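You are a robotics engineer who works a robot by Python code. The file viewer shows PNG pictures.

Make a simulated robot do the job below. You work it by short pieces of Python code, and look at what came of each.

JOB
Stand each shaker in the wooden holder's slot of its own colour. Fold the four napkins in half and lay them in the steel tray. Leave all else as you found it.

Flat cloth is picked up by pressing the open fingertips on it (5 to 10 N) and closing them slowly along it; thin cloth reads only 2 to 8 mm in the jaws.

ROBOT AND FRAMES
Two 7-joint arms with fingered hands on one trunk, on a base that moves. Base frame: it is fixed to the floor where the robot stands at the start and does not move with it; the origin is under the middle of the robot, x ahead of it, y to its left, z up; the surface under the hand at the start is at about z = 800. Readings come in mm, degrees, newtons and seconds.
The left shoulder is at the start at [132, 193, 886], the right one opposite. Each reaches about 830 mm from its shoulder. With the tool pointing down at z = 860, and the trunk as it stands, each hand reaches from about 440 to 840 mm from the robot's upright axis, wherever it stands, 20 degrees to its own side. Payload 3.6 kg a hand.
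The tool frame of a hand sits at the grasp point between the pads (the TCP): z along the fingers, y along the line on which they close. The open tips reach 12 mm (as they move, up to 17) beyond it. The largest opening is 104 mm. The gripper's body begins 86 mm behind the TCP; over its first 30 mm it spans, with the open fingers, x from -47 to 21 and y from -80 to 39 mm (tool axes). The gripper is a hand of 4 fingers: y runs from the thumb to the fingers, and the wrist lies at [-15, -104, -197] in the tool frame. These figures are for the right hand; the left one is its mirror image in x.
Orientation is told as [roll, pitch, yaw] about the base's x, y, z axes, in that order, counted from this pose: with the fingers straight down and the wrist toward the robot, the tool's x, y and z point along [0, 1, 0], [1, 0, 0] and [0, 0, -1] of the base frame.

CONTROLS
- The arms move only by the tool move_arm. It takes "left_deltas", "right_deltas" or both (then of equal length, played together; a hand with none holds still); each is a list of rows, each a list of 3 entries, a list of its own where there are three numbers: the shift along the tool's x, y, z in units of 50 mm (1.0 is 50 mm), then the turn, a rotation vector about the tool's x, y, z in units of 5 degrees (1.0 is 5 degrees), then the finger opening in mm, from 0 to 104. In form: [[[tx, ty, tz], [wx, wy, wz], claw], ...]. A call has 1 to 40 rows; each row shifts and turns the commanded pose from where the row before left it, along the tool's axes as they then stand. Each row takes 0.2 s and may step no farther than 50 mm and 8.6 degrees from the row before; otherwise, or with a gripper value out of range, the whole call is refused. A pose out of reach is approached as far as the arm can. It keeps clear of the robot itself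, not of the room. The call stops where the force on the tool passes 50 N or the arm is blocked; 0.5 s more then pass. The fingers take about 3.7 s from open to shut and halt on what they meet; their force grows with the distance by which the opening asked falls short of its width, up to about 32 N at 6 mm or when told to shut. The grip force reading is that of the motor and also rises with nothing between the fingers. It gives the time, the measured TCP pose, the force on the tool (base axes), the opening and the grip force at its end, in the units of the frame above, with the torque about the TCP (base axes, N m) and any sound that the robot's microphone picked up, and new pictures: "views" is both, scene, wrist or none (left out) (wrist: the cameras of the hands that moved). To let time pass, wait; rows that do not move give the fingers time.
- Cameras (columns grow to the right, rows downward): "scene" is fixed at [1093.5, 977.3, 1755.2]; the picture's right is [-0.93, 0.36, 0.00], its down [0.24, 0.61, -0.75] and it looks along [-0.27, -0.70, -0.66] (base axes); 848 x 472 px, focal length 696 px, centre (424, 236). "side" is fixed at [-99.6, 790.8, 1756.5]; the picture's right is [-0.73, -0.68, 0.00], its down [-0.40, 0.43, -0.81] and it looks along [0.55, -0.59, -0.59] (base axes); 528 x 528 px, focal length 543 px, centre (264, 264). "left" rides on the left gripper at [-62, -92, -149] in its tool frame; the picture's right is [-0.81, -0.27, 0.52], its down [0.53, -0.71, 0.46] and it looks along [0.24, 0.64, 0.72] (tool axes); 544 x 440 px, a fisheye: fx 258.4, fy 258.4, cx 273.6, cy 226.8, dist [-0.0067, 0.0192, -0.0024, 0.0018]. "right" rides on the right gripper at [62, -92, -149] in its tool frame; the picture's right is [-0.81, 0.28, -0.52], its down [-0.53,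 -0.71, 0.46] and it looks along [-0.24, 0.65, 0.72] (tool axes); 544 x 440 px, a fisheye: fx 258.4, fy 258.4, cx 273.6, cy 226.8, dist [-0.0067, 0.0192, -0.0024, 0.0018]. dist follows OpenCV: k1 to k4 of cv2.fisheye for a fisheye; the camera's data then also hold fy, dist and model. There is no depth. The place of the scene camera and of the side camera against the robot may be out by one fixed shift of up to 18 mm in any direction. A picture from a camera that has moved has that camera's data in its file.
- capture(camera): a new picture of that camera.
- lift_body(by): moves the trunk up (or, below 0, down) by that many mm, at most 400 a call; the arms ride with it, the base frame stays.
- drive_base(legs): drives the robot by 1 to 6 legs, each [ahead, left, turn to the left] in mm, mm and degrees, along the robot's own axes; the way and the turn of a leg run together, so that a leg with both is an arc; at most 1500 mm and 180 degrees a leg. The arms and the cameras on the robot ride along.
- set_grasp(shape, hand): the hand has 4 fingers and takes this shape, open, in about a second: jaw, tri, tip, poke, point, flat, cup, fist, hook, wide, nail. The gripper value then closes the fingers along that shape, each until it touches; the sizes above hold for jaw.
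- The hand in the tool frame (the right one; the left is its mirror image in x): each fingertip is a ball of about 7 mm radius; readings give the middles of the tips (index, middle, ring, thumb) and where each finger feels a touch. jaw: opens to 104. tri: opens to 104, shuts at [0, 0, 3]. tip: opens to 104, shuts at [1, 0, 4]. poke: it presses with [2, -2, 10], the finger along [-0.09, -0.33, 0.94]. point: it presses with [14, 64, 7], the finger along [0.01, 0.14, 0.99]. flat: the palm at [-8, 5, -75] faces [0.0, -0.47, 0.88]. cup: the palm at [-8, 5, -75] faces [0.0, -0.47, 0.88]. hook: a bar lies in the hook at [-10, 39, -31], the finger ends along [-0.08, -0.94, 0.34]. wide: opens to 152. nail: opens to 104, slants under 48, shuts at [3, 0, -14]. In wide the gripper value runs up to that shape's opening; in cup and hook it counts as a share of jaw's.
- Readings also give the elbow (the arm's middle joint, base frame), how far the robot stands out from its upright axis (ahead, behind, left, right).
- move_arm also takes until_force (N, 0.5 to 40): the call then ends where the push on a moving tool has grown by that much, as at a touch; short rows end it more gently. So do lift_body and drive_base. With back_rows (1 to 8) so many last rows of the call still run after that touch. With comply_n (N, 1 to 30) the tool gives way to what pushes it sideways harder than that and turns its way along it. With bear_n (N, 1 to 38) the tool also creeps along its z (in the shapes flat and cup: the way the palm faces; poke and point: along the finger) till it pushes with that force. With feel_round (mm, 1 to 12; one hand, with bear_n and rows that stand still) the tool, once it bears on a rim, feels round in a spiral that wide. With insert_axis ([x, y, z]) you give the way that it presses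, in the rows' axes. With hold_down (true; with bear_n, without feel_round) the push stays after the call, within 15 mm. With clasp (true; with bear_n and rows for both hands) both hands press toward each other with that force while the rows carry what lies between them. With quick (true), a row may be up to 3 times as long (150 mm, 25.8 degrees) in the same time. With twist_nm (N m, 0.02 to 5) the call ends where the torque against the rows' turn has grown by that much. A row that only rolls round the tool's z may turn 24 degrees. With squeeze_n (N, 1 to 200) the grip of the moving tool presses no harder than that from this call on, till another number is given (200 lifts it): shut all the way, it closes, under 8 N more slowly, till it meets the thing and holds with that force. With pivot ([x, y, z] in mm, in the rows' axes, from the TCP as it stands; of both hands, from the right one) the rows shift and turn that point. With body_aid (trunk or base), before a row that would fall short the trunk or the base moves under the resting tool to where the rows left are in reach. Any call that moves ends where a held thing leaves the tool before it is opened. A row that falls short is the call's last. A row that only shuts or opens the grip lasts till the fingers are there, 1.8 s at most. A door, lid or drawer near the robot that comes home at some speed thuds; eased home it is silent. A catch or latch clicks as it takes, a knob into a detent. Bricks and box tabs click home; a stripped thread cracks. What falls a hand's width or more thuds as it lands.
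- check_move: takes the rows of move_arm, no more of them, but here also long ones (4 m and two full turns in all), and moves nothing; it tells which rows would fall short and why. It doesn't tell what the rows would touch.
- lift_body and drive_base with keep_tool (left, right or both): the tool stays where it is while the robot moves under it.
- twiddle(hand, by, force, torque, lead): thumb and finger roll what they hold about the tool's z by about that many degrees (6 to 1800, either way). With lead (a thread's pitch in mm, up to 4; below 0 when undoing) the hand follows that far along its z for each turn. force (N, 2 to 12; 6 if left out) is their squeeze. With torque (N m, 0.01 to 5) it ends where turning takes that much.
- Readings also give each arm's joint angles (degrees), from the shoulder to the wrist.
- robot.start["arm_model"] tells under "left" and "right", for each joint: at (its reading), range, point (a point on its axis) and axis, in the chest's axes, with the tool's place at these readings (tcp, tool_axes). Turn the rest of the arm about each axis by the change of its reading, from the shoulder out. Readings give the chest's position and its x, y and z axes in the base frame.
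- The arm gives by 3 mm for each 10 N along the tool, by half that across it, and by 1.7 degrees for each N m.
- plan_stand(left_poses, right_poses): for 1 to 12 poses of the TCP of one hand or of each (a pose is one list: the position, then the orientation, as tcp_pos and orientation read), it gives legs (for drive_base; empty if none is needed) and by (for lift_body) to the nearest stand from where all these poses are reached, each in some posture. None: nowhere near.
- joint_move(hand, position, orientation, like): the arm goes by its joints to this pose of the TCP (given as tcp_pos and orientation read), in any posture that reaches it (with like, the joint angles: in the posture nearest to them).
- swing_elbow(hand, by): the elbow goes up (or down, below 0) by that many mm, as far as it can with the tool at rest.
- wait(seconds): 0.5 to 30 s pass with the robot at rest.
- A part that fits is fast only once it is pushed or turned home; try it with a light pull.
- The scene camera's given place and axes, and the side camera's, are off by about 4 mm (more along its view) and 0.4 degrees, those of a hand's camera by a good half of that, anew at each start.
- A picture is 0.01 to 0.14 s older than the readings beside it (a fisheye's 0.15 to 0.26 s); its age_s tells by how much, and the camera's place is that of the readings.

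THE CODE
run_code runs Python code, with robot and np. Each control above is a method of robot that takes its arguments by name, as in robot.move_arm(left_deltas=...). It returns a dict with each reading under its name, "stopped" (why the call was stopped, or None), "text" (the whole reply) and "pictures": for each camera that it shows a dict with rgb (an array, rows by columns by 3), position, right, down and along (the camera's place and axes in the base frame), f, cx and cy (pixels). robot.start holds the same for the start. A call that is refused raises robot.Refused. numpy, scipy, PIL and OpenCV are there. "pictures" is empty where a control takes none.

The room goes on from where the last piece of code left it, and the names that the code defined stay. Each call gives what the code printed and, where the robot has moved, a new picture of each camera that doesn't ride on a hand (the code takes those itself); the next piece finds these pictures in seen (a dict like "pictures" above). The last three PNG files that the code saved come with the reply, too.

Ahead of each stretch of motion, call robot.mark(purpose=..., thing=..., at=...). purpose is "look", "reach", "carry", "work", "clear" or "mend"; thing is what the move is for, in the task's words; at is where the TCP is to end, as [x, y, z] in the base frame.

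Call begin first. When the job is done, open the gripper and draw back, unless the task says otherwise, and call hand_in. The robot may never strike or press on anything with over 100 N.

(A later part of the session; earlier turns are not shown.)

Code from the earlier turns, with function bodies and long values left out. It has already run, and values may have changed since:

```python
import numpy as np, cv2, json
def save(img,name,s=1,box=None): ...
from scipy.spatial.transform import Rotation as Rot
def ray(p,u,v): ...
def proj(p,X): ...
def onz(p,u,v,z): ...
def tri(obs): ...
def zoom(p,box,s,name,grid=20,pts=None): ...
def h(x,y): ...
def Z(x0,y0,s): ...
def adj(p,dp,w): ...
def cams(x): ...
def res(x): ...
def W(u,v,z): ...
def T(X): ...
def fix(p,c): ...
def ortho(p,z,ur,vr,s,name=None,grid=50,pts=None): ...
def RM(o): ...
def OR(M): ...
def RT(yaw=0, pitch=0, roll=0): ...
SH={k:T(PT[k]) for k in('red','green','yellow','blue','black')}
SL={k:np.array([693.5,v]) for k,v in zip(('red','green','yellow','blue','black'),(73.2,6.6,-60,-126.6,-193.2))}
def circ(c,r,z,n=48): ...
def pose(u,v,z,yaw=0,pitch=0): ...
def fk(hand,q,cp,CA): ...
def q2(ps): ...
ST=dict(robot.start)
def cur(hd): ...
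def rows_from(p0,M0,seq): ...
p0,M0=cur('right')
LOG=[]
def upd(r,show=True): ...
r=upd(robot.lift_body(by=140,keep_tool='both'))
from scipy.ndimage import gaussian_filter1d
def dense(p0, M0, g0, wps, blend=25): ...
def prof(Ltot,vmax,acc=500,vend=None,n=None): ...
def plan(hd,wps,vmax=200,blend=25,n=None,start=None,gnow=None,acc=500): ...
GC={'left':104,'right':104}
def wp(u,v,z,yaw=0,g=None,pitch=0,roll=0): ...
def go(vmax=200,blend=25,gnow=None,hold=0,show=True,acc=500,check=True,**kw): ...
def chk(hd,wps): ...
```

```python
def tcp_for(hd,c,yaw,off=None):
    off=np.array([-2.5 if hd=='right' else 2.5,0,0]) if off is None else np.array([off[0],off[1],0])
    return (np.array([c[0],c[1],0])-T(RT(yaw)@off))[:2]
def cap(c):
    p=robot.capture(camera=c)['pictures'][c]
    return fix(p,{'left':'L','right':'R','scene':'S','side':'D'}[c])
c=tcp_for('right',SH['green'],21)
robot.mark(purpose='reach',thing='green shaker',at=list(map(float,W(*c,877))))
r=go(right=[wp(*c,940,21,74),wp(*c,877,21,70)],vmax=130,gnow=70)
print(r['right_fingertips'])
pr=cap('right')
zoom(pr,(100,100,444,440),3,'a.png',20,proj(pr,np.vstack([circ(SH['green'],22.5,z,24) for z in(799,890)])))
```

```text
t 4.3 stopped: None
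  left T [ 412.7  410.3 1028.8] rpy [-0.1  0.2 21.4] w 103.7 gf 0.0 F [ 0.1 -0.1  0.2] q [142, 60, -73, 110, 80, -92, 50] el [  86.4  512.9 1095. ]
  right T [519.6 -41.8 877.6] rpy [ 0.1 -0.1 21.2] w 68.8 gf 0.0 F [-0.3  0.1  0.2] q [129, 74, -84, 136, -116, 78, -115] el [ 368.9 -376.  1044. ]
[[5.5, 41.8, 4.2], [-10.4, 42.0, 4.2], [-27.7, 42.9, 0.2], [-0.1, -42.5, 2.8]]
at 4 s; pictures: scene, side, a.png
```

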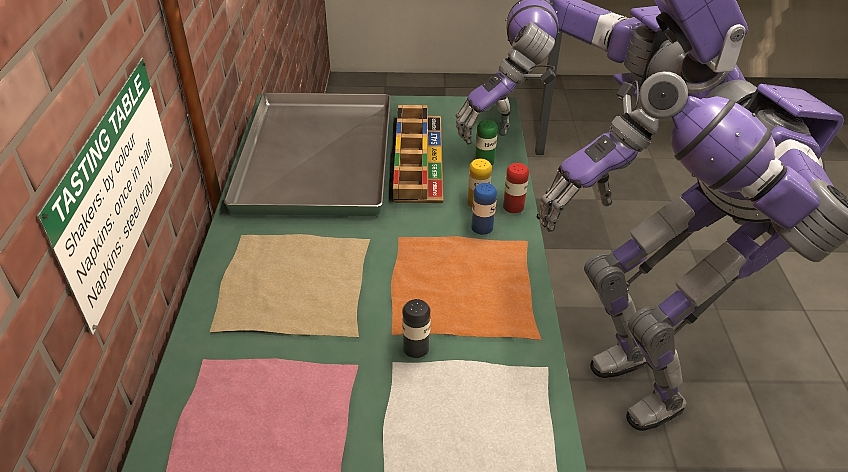

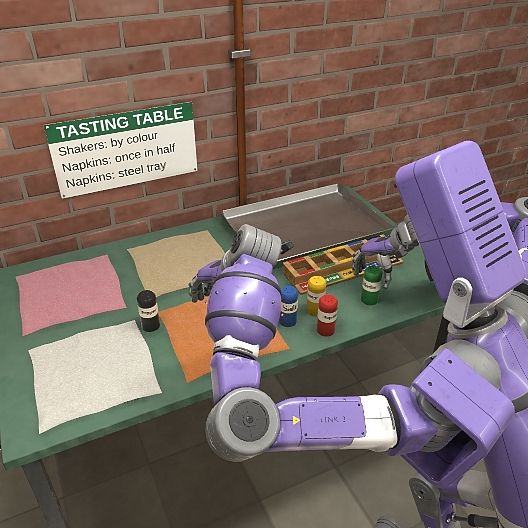

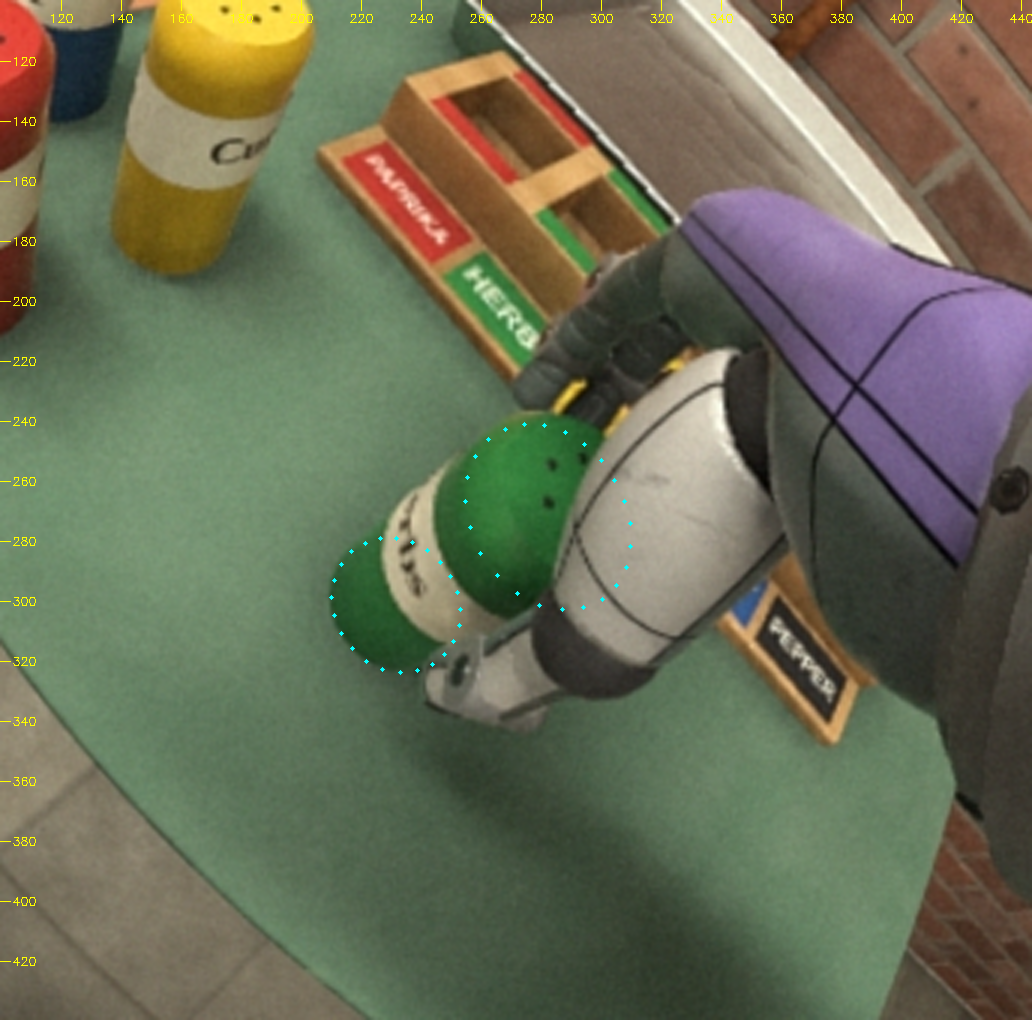

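```python
ZR=[[0,0,0],[0,0,0]]
def grip(g,hands,n=2,**kw):
    r=robot.move_arm(**{h_+'_deltas':[ZR+[g]]*n for h_ in hands},**kw)
    for h_ in hands: GC[h_]=g
    return upd(r)
r=grip(37,['right'],n=2,squeeze_n=14)
print(r['text'])
pr1=cap('right')
zoom(pr1,(180,190,350,360),6,'a.png',20,proj(pr1,np.vstack([circ(SH['green'],22.5,z,24) for z in(799,890)])))
```

```text
t 6.0 stopped: None
  left T [ 412.7  410.2 1028.9] rpy [-0.1  0.2 21.4] w 103.7 gf 0.0 F [ 0.2 -0.2  0.3] q [142, 60, -73, 110, 80, -93, 50] el [  86.4  512.9 1095. ]
  right T [519.7 -41.8 878.5] rpy [ 0.1 -0.1 21.2] w 37.8 gf 8.7 F [-0.4 -0.1  0.9] q [129, 74, -84, 136, -116, 78, -115] el [ 368.9 -376.  1045. ]
time: 6.0
left_tcp_pos: [533.1, 233.2, 1028.9]
left_orientation: [-0.1, 0.2, 0.2]
left_contact_force: [0.1, -0.2, 0.3]
left_mean force: [0.12, -0.17, 0.2]
left_moment: [0.04, 0.03, 0.01]
left_width: 103.7
left_gripper_force: 0.0
left_shape: jaw
left_fingertips: [[-5.5, 57.3, 3.2], [10.5, 58.8, 4.0], [28.7, 60.0, -0.4], [0.1, -59.2, 2.1]]
left_joint angles: [142.4, 59.5, -73.3, 110.5, 79.9, -92.6, 49.5]
left_elbow: [266.0, 447.0, 1095.0]
right_tcp_pos: [469.4, -226.9, 878.5]
right_orientation: [0.1, -0.1, 0.0]
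right_contact_force: [-0.4, 0.0, 0.9]
right_mean force: [-0.33, -0.01, 0.42]
right_moment: [-0.03, -0.02, -0.01]
right_width: 37.8
right_gripper_force: 8.7
right_shape: jaw
right_fingertips: [[5.7, 25.3, 4.7], [-10.7, 25.0, 3.3], [-27.1, 21.2, -0.5], [-0.3, -29.1, 3.2]]
right_touch: [[3.7, 21.0, 3.7], [-8.1, 19.7, 3.2], -, [0.1, -22.5, 3.4]]
right_joint angles: [129.2, 73.7, -84.2, 136.2, -116.2, 78.5, -115.3]
right_elbow: [208.0, -484.0, 1045.0]
right joints allow a turn about the tool's z of: [310.0, -40.0]
trunk travel left (down, up): [-263.0, 273.0]
robot x, y, heading: [-0.6, 2.9, -0.1]
stands out: [610.0, 290.0, 520.0, 550.0]
chest position: [77.1, -0.0, 1047.3]
chest axes: [[0.8082, 0.0, -0.5889], [0.0, 1.0, 0.0], [0.5889, 0.0, 0.8082]]
at 6 s; pictures: scene, side, a.png
```

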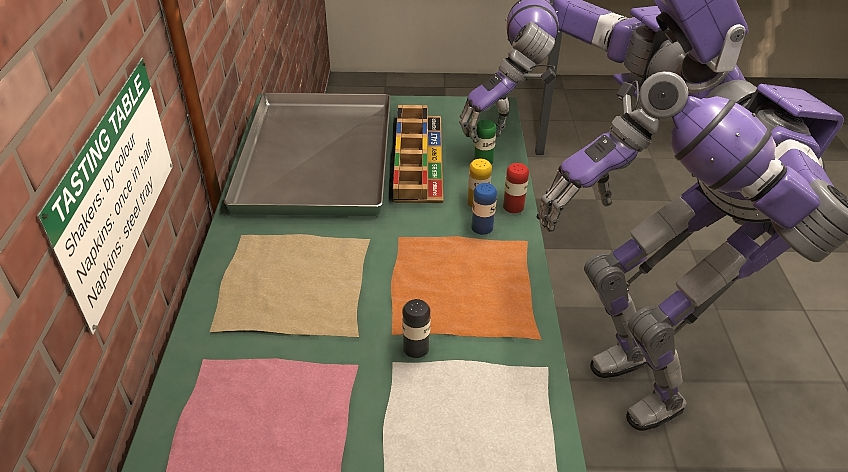

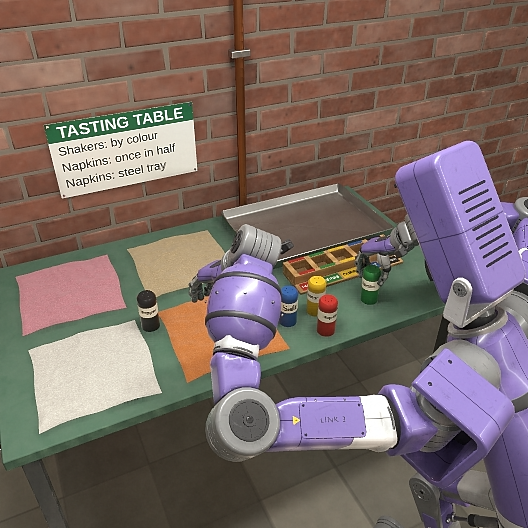

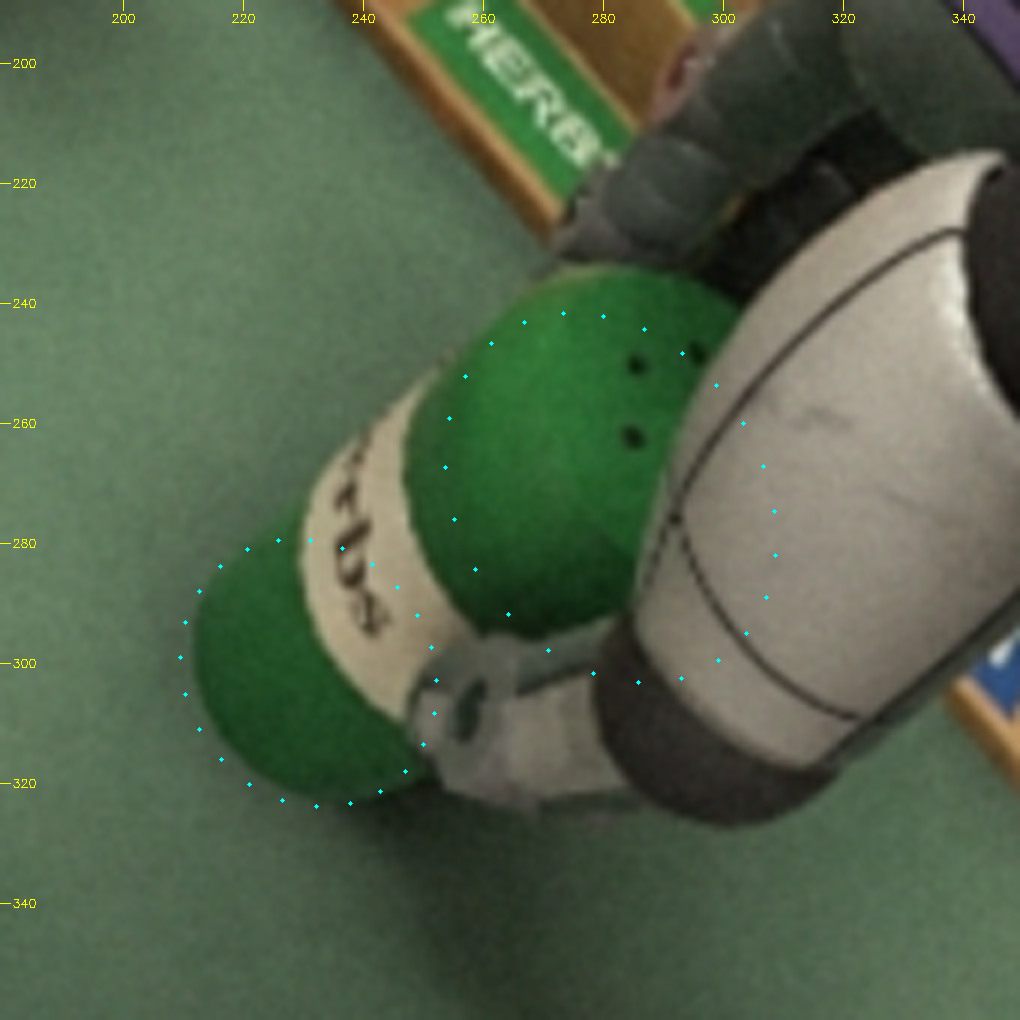

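```python
c0=T(ST['right_tcp_pos'])[:2]; c=tcp_for('right',SL['green'],21,(-1,0))
robot.mark(purpose='carry',thing='green shaker',at=list(map(float,W(*c,884))))
r=go(right=[wp(*c0,915,21),wp(c0[0]+60,c0[1]+17,945,21),wp(*c,945,21),wp(*c,924,21)],vmax=170,blend=30)
print(r['right_fingertips'],r.get('right_touch'))
def sq(c,hw,z,n=6):
    t=np.linspace(-hw,hw,n)
    return np.array([W(c[0]+a,c[1]+b,z) for a,b in [(x,y) for x in t for y in(-hw,hw)]+[(y,x) for x in t for y in(-hw,hw)]])
def look_slot(hd,k,dz=79.5):
    p=cap(hd); s=cap('scene'); d=cap('side'); z=ST[hd+'_tcp_pos'][2]-dz
    pts=np.vstack([circ(SL[k],22.3,z,32),sq(SL[k],25.3,834.8)])
    for q,nm,hw,sc in((p,'a.png',75,7),(s,'b.png',40,10),(d,'c.png',36,10)):
        u,v=proj(q,W(*SL[k],z+(10 if q is p else 30))).astype(int)
        zoom(q,(u-hw,v-hw,u+hw,v+hw),sc,nm,10,proj(q,pts))
    return p,s,d
V=look_slot('right','green')
```

```text
t 8.3 stopped: None
  left T [ 412.9  410.3 1028.9] rpy [-0.1  0.2 21.4] w 103.7 gf 0.1 F [ 0.2 -0.2  0. ] q [142, 60, -73, 110, 80, -92, 50] el [  86.4  512.9 1095. ]
  right T [693.2   6.6 923.3] rpy [ 0.  -0.1 20.7] w 38.2 gf 5.7 F [-0.   0.1 -1.2] q [132, 51, -84, 91, -110, 73, -138] el [ 439.2 -278.  1063. ]
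[[5.7, 25.3, 4.7], [-10.7, 24.2, 4.1], [-26.0, 18.5, 0.3], [0.3, -29.8, 3.3]] [[4.0, 19.7, 4.7], [-8.3, 20.3, 5.0], None, [0.2, -24.1, 3.0]]
at 8 s; pictures: scene, side, a.png, b.png, c.png
```

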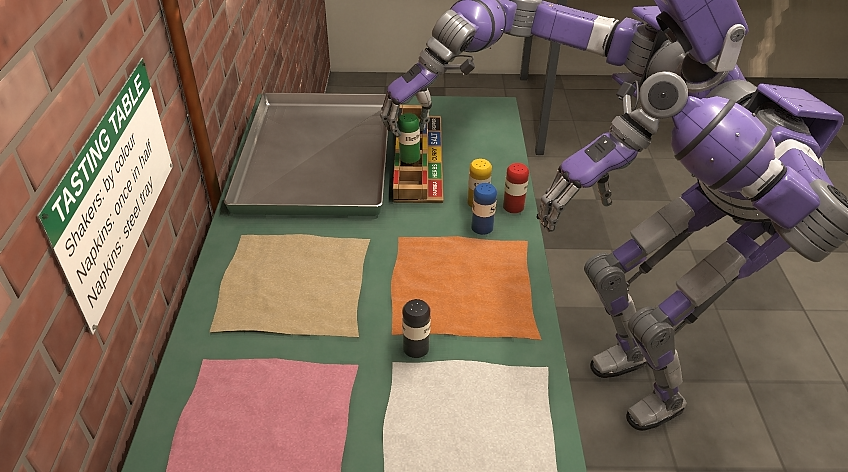

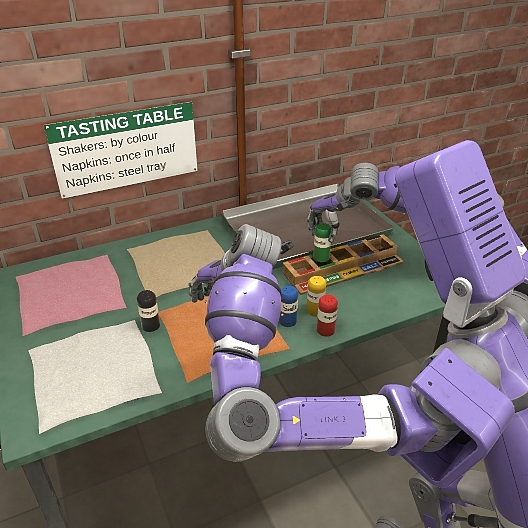

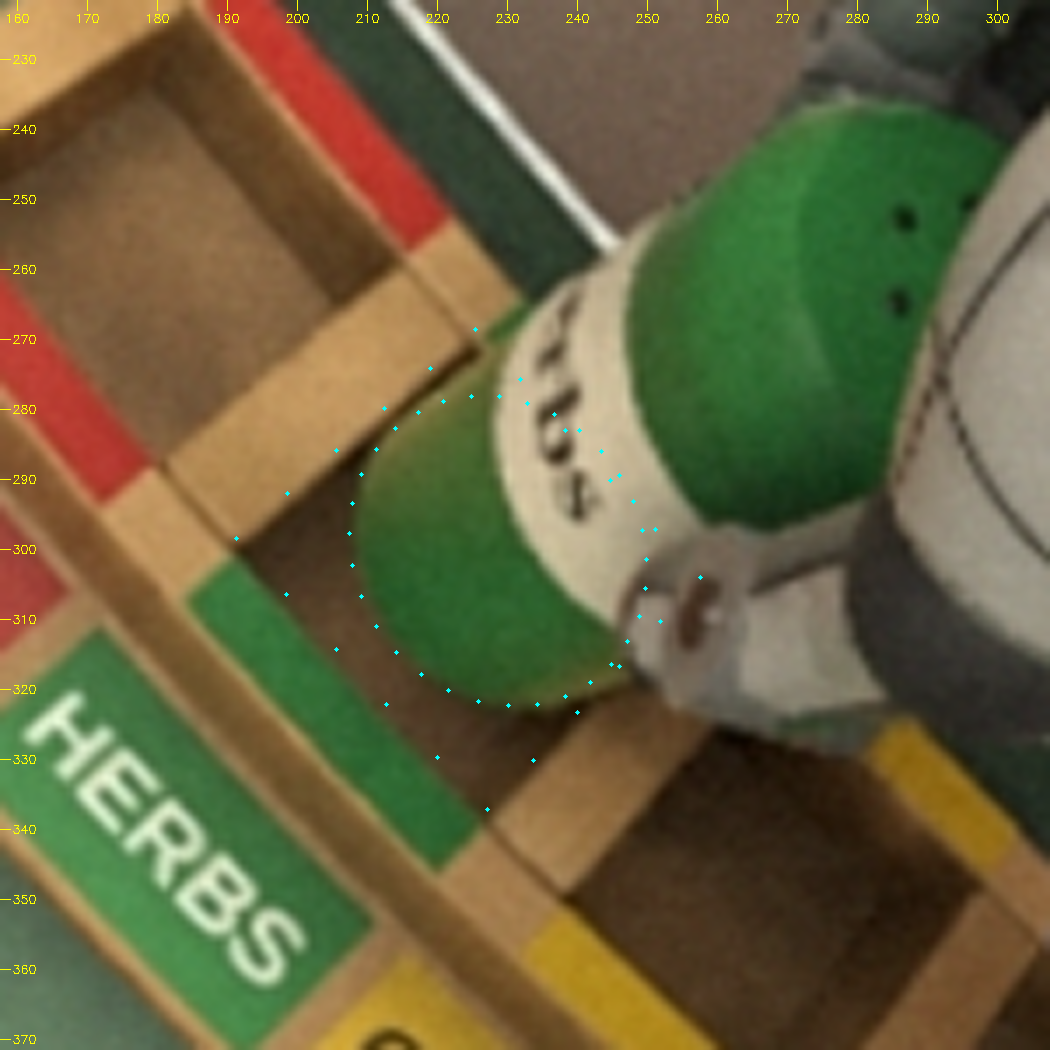

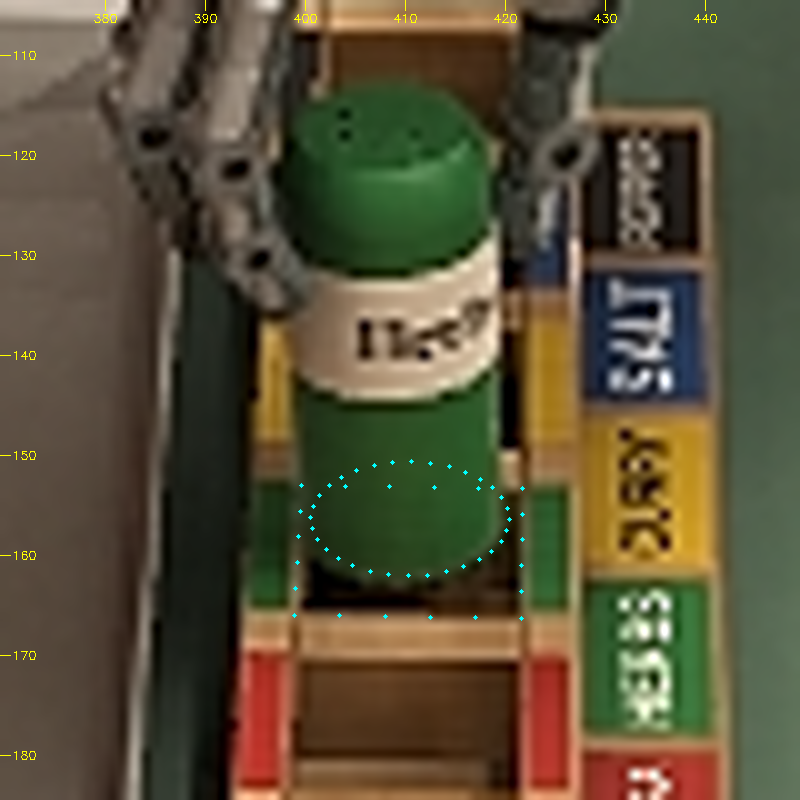

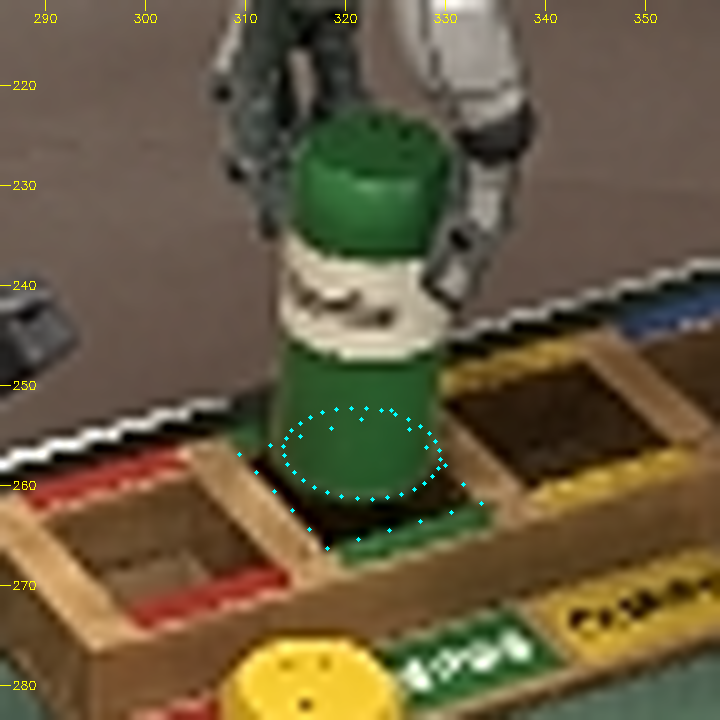

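```python
c=T(ST['right_tcp_pos'])[:2]+[-1,-1.2]
r=go(right=[wp(*c,917,21),wp(*c,882,21)],vmax=40,blend=4,until_force=3.5)
print(r['right_fingertips'],r.get('right_touch'))
V=look_slot('right','green')
```

```text
t 10.6 stopped: stopped in row 6 (right hand): the force on the tool changed by as much as was asked; the commanded pose now lies on the row's line, as far along as the tool got
  left T [ 412.7  410.3 1028.9] rpy [-0.1  0.2 21.5] w 103.7 gf 0.1 F [0.3 0.  0. ] q [142, 60, -73, 110, 80, -92, 50] el [  86.4  512.9 1095. ]
  right T [691.8   6.2 888.2] rpy [ 0.1 -0.1 21.2] w 36.5 gf 12.0 F [-1.2 -0.2 -0.9] q [128, 52, -85, 93, -113, 69, -137] el [ 437.9 -282.8 1048. ]
[[5.7, 25.3, 4.7], [-10.7, 24.2, 4.1], [-26.0, 18.5, 0.3], [-0.1, -29.6, 3.4]] [[4.5, 21.6, 4.0], [-8.2, 20.6, 3.6], None, [0.1, -23.8, 3.3]]
at 11 s; pictures: scene, side, a.png, b.png, c.png
```

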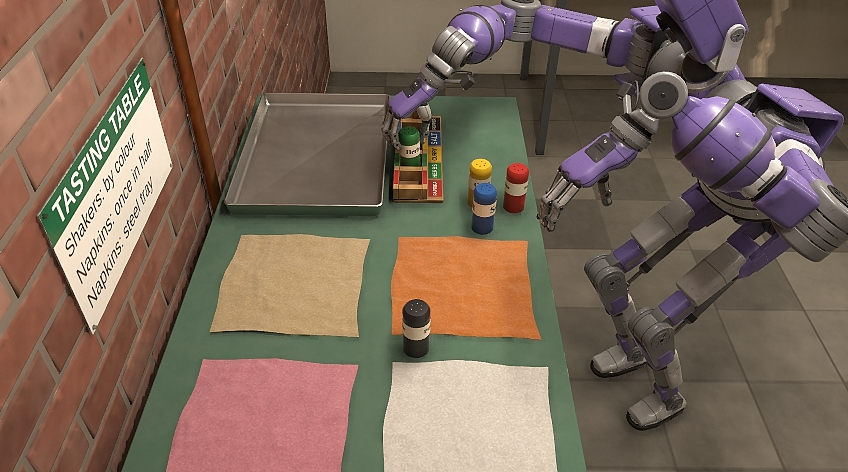

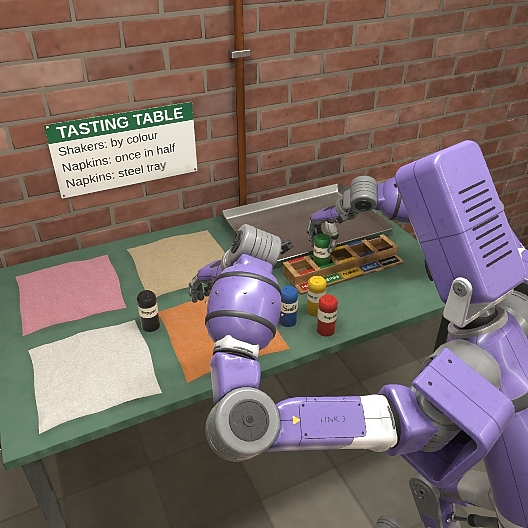

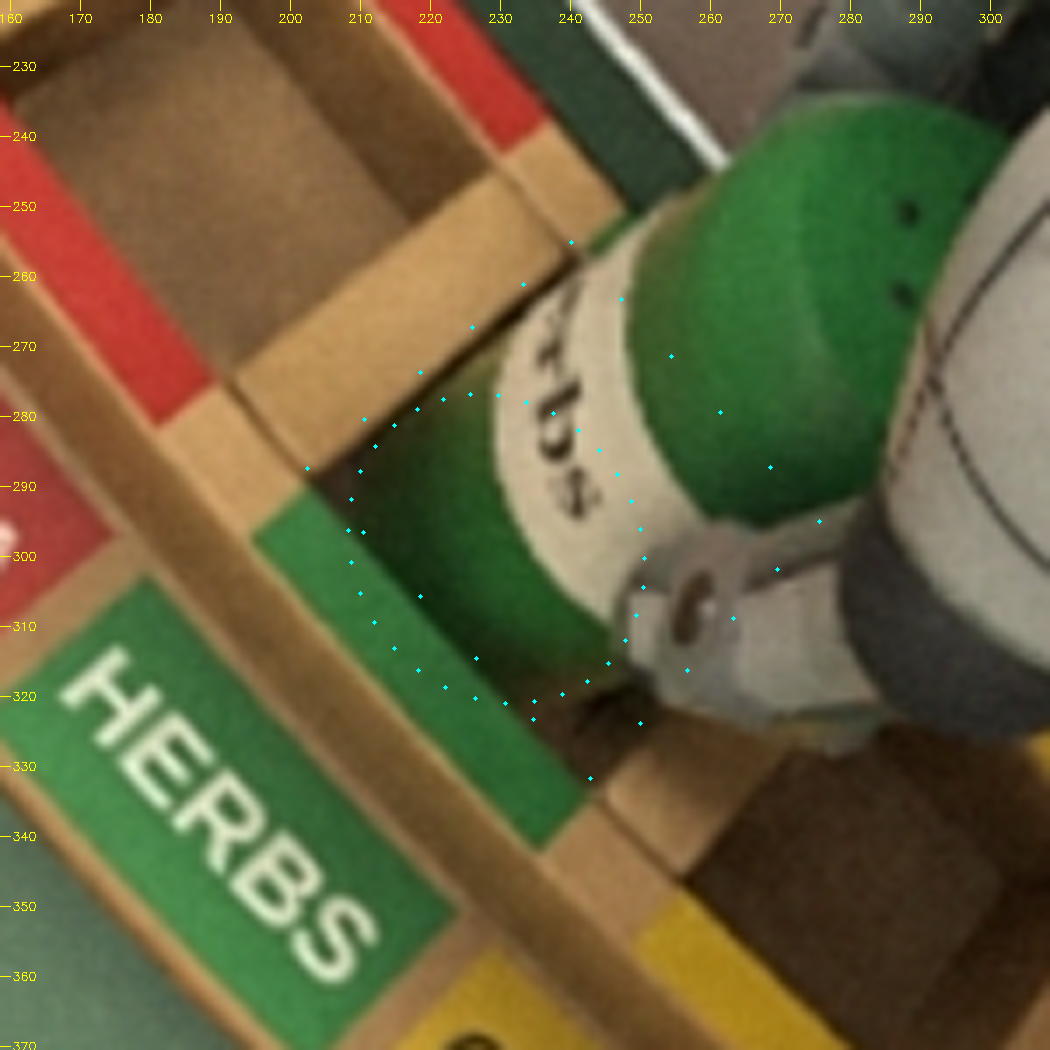

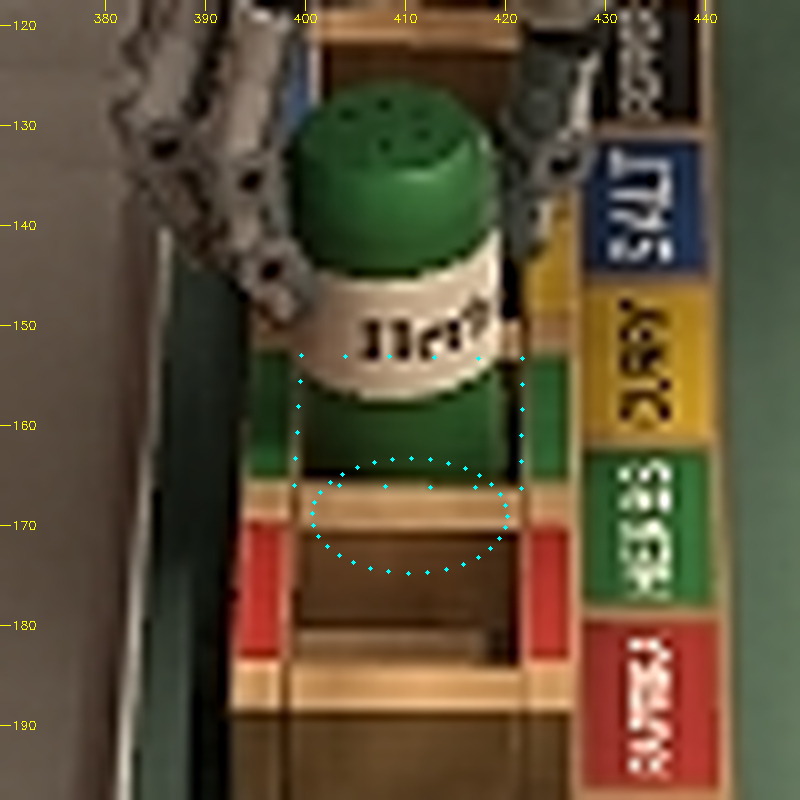

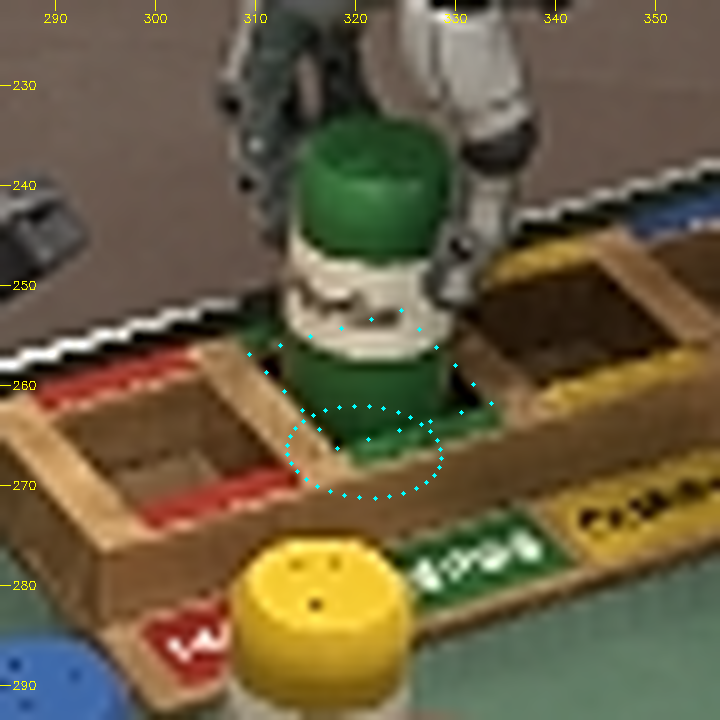

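```python
c0=T(ST['right_tcp_pos'])[:2]
robot.mark(purpose='clear',thing='green shaker',at=list(map(float,W(*c0,940))))
r=grip(62,['right'],n=1)
c=tcp_for('right',SH['yellow'],32,(-1.5,-0.5))
robot.mark(purpose='reach',thing='yellow shaker',at=list(map(float,W(*c,877))))
r=go(right=[wp(*c0,945,21,66),wp(*c,942,32,68),wp(*c,877,32,68)],vmax=190,blend=28)
pr=cap('right')
zoom(pr,(100,100,444,440),3,'a.png',20,proj(pr,np.vstack([circ(SH['yellow'],22.5,z,24) for z in(799,890)])))
```

```text
t 12.1 stopped: None
  left T [ 412.8  410.2 1028.9] rpy [-0.1  0.2 21.5] w 103.7 gf 0.0 F [0.3 0.1 0.1] q [142, 60, -73, 110, 80, -92, 50] el [  86.4  512.9 1095. ]
  right T [692.1   5.3 888.4] rpy [ 0.1 -0.2 21.2] w 63.1 gf 0.1 F [-0.2 -0.1  0.2] q [128, 53, -85, 93, -113, 69, -137] el [ 437.3 -284.1 1048. ]
t 14.5 stopped: None
  left T [ 412.8  410.2 1029. ] rpy [-0.1  0.2 21.4] w 103.7 gf 0.1 F [0.1 0.  0.1] q [142, 60, -73, 110, 80, -92, 50] el [  86.4  512.9 1095. ]
  right T [545.2 112.3 877. ] rpy [-0.2  0.5 31.8] w 69.5 gf 0.0 F [-0.1 -0.4  0.1] q [129, 44, -86, 117, -118, 78, -116] el [ 454.3 -242.1 1049. ]
at 15 s; pictures: scene, side, a.png
```

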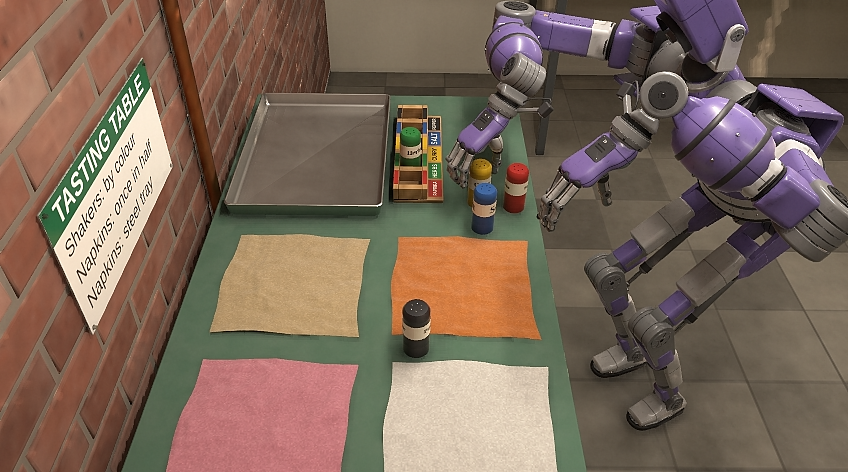

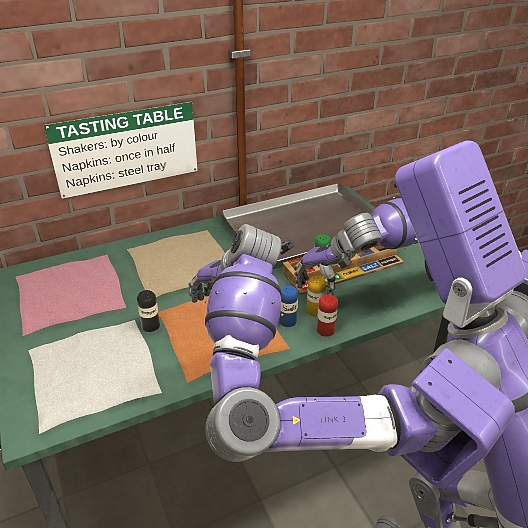

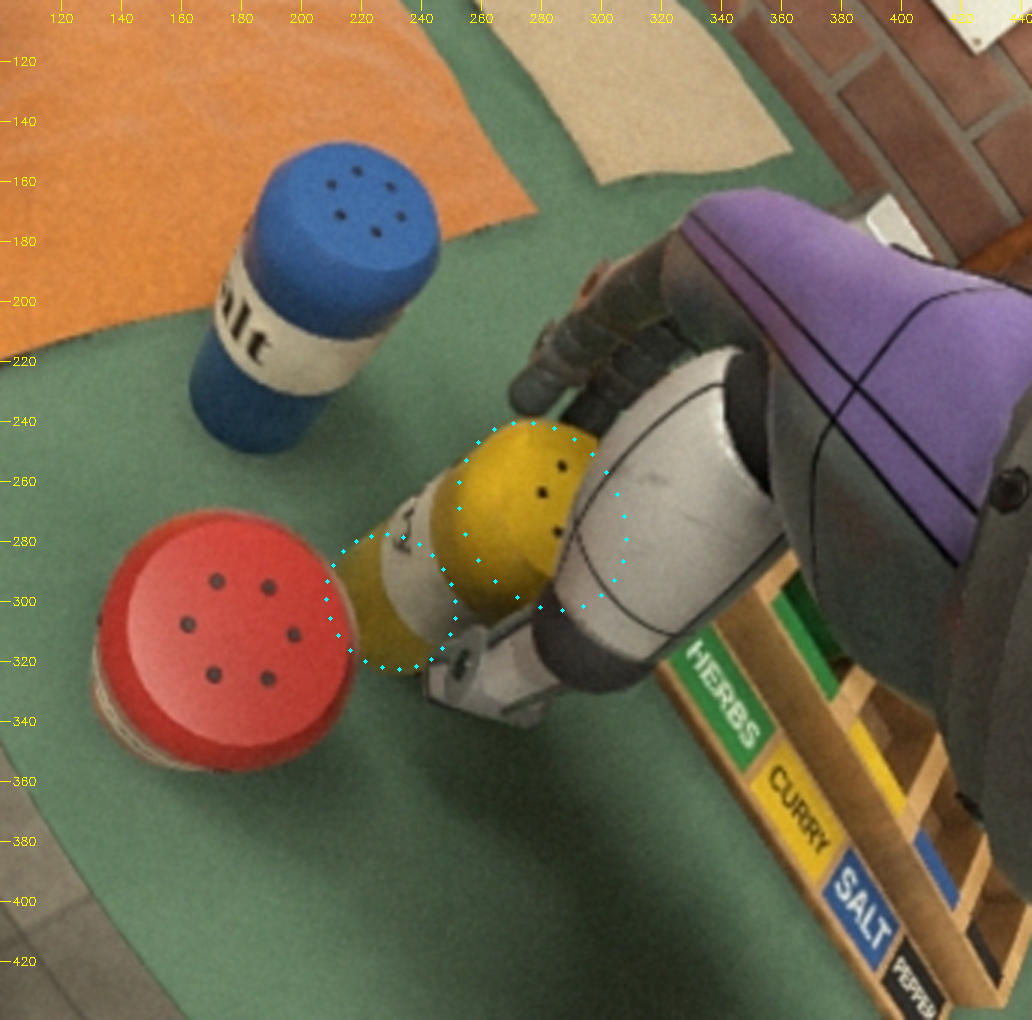

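```python
r=grip(36,['right'],n=2,squeeze_n=14); print(r.get('right_touch'))
assert r['right_gripper_force']>4
c0=T(ST['right_tcp_pos'])[:2]; c=SL['yellow']+[-2.3,-1]
robot.mark(purpose='carry',thing='yellow shaker',at=list(map(float,W(*c,887))))
r=go(right=[wp(*c0,915,32),wp(585,-5,945,26),wp(630,-52,945,22),wp(*c,945,21),wp(*c,923,21)],vmax=190,blend=30)
print(r['right_fingertips'],r.get('right_touch'))
V=look_slot('right','yellow')
```

```text
t 16.2 stopped: None
  left T [ 412.8  410.2 1028.9] rpy [-0.1  0.2 21.4] w 103.7 gf 0.1 F [-0.   0.1  0.1] q [142, 60, -73, 110, 80, -92, 50] el [  86.4  512.9 1095. ]
  right T [545.2 112.5 877.4] rpy [-0.2  0.4 31.8] w 38.2 gf 8.5 F [-0.4 -0.1  0.5] q [129, 44, -85, 117, -118, 78, -116] el [ 454.3 -242.1 1049. ]
[[5.6, 20.3, 4.3], [-8.7, 20.0, 4.1], None, [-0.1, -24.5, 2.8]]
t 18.9 stopped: None
  left T [ 412.9  410.2 1029. ] rpy [-0.1  0.2 21.4] w 103.7 gf 0.1 F [ 0.4 -0.1 -0.3] q [143, 60, -73, 110, 80, -93, 49] el [  86.4  512.9 1094. ]
  right T [691.8 -60.6 922.8] rpy [ 0.1 -0.1 21.1] w 37.6 gf 8.9 F [-0.5  0.1 -1.4] q [132, 61, -83, 94, -106, 71, -145] el [ 412.4 -324.9 1057. ]
[[6.4, 24.8, 3.9], [-10.8, 24.2, 3.1], [-26.8, 18.5, -0.5], [0.4, -29.4, 2.8]] [[4.6, 21.3, 4.5], [-8.8, 19.8, 4.2], None, [-0.4, -24.0, 2.4]]
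at 19 s; pictures: scene, side, a.png, b.png, c.png
```

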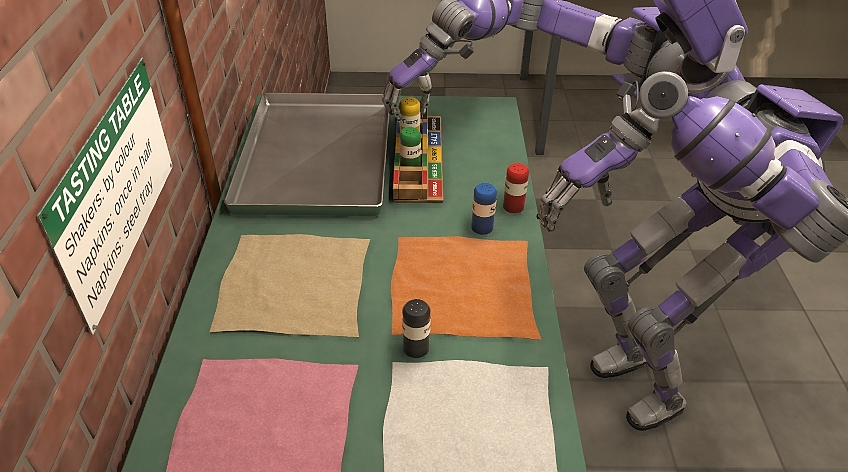

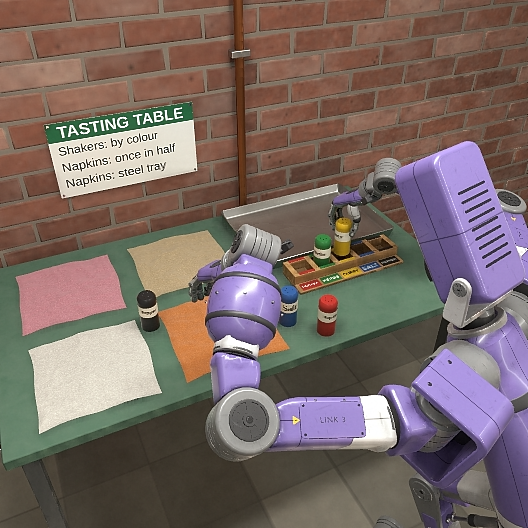

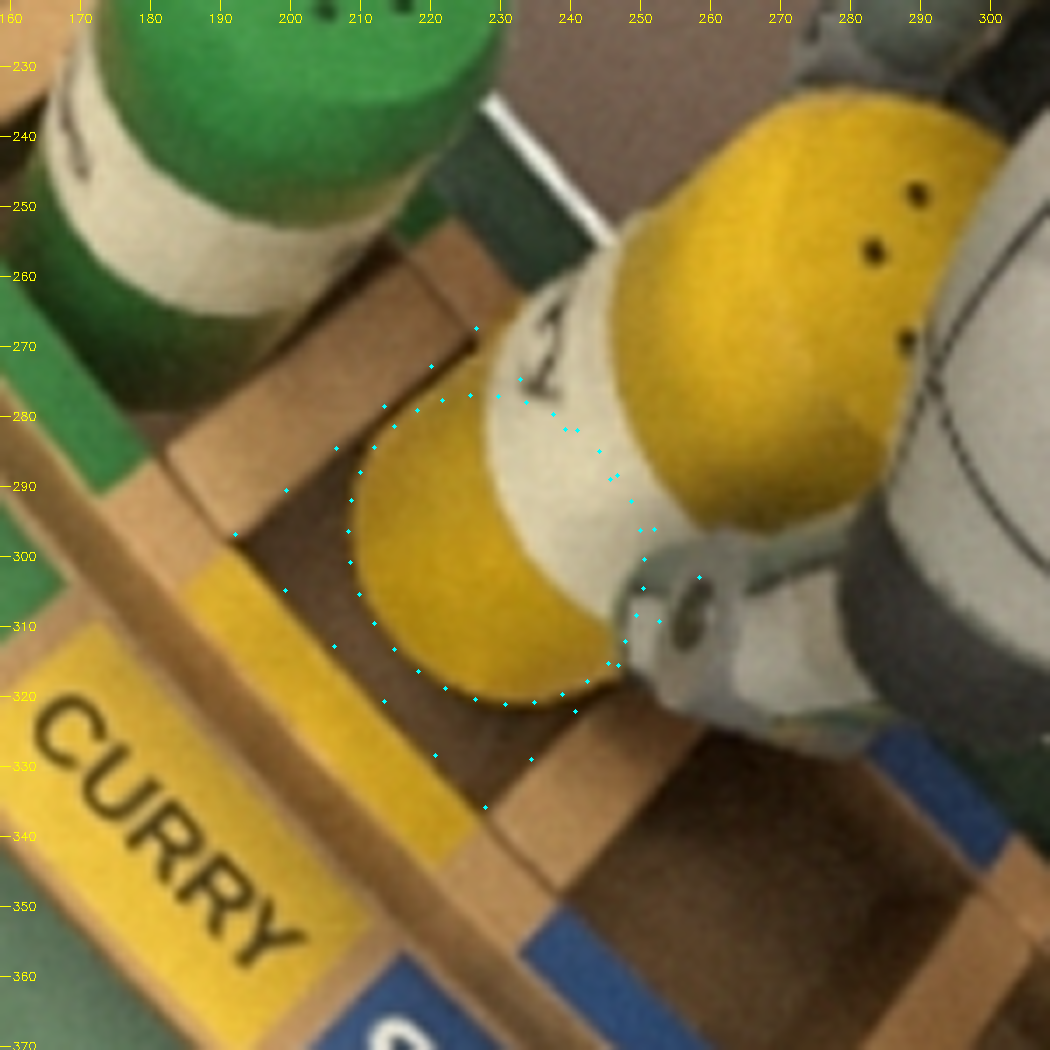

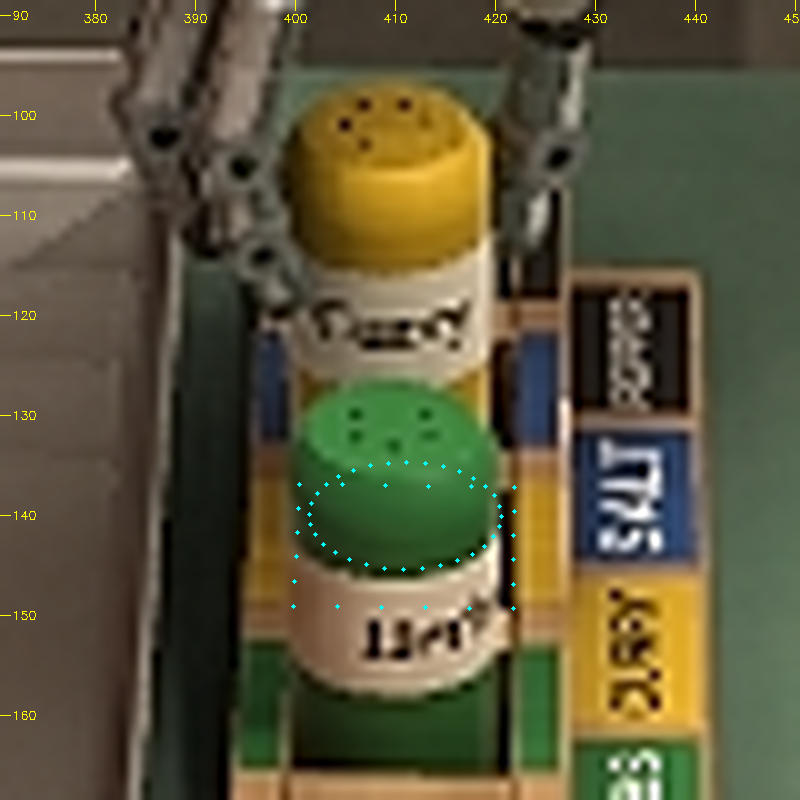

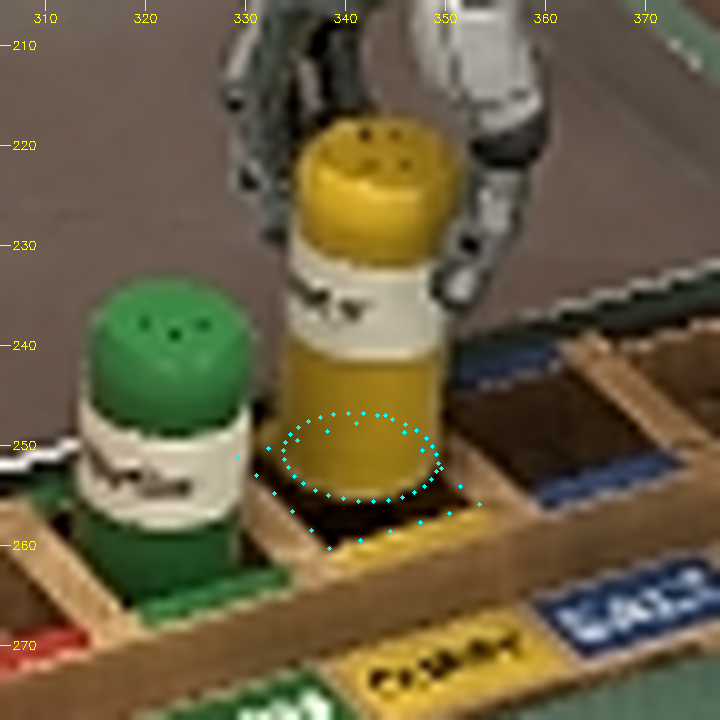

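```python
c=T(ST['right_tcp_pos'])[:2]+[-.8,-.8]
r=go(right=[wp(*c,917,21),wp(*c,882,21)],vmax=40,blend=4,until_force=3)
assert r['right_tcp_pos'][2]<891
c0=T(ST['right_tcp_pos'])[:2]
robot.mark(purpose='clear',thing='yellow shaker',at=list(map(float,W(*c0,945))))
r=grip(62,['right'],n=1)
c=tcp_for('right',SH['red'],24,(-1.5,-0.5))
robot.mark(purpose='reach',thing='red shaker',at=list(map(float,W(*c,877))))
r=go(right=[wp(*c0,947,21,66),wp(*c,944,24,68),wp(*c,877,24,68)],vmax=200,blend=28)
pr=cap('right')
zoom(pr,(100,100,444,440),3,'a.png',20,proj(pr,np.vstack([circ(SH['red'],22.5,z,24) for z in(799,890)])))
```

```text
t 21.2 stopped: stopped in row 6 (right hand): the force on the tool changed by as much as was asked; the commanded pose now lies on the row's line, as far along as the tool got
  left T [ 412.7  410.3 1028.8] rpy [-0.1  0.2 21.5] w 103.7 gf 0.1 F [ 0.2 -0.2  0.3] q [143, 60, -73, 110, 80, -93, 49] el [  86.4  512.9 1094. ]
  right T [690.8 -61.  887.9] rpy [ 0.1 -0.1 21.1] w 37.2 gf 3.5 F [-0.4 -0.1 -1.3] q [128, 62, -84, 96, -109, 67, -143] el [ 411.  -329.7 1044. ]
t 22.6 stopped: None
  left T [ 412.8  410.2 1028.9] rpy [-0.1  0.2 21.5] w 103.7 gf 0.0 F [ 0.2 -0.   0.1] q [143, 60, -73, 110, 80, -93, 49] el [  86.4  512.9 1094. ]
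  right T [690.9 -61.  888. ] rpy [ 0.1 -0.2 21.1] w 62.5 gf 0.0 F [-0.3  0.2  0. ] q [128, 62, -84, 96, -109, 67, -143] el [ 411.  -329.7 1044. ]
t 25.7 stopped: None
  left T [ 412.7  410.2 1029. ] rpy [-0.1  0.2 21.4] w 103.7 gf 0.1 F [ 0.1 -0.1  0.3] q [142, 60, -73, 110, 80, -93, 50] el [  86.4  512.9 1095. ]
  right T [468.6 125.2 876.3] rpy [-0.2  0.  23.8] w 69.0 gf 0.0 F [-0.3  0.2  0. ] q [131, 38, -88, 129, -120, 91, -92] el [ 463.  -206.5 1061. ]
at 26 s; pictures: scene, side, a.png
```

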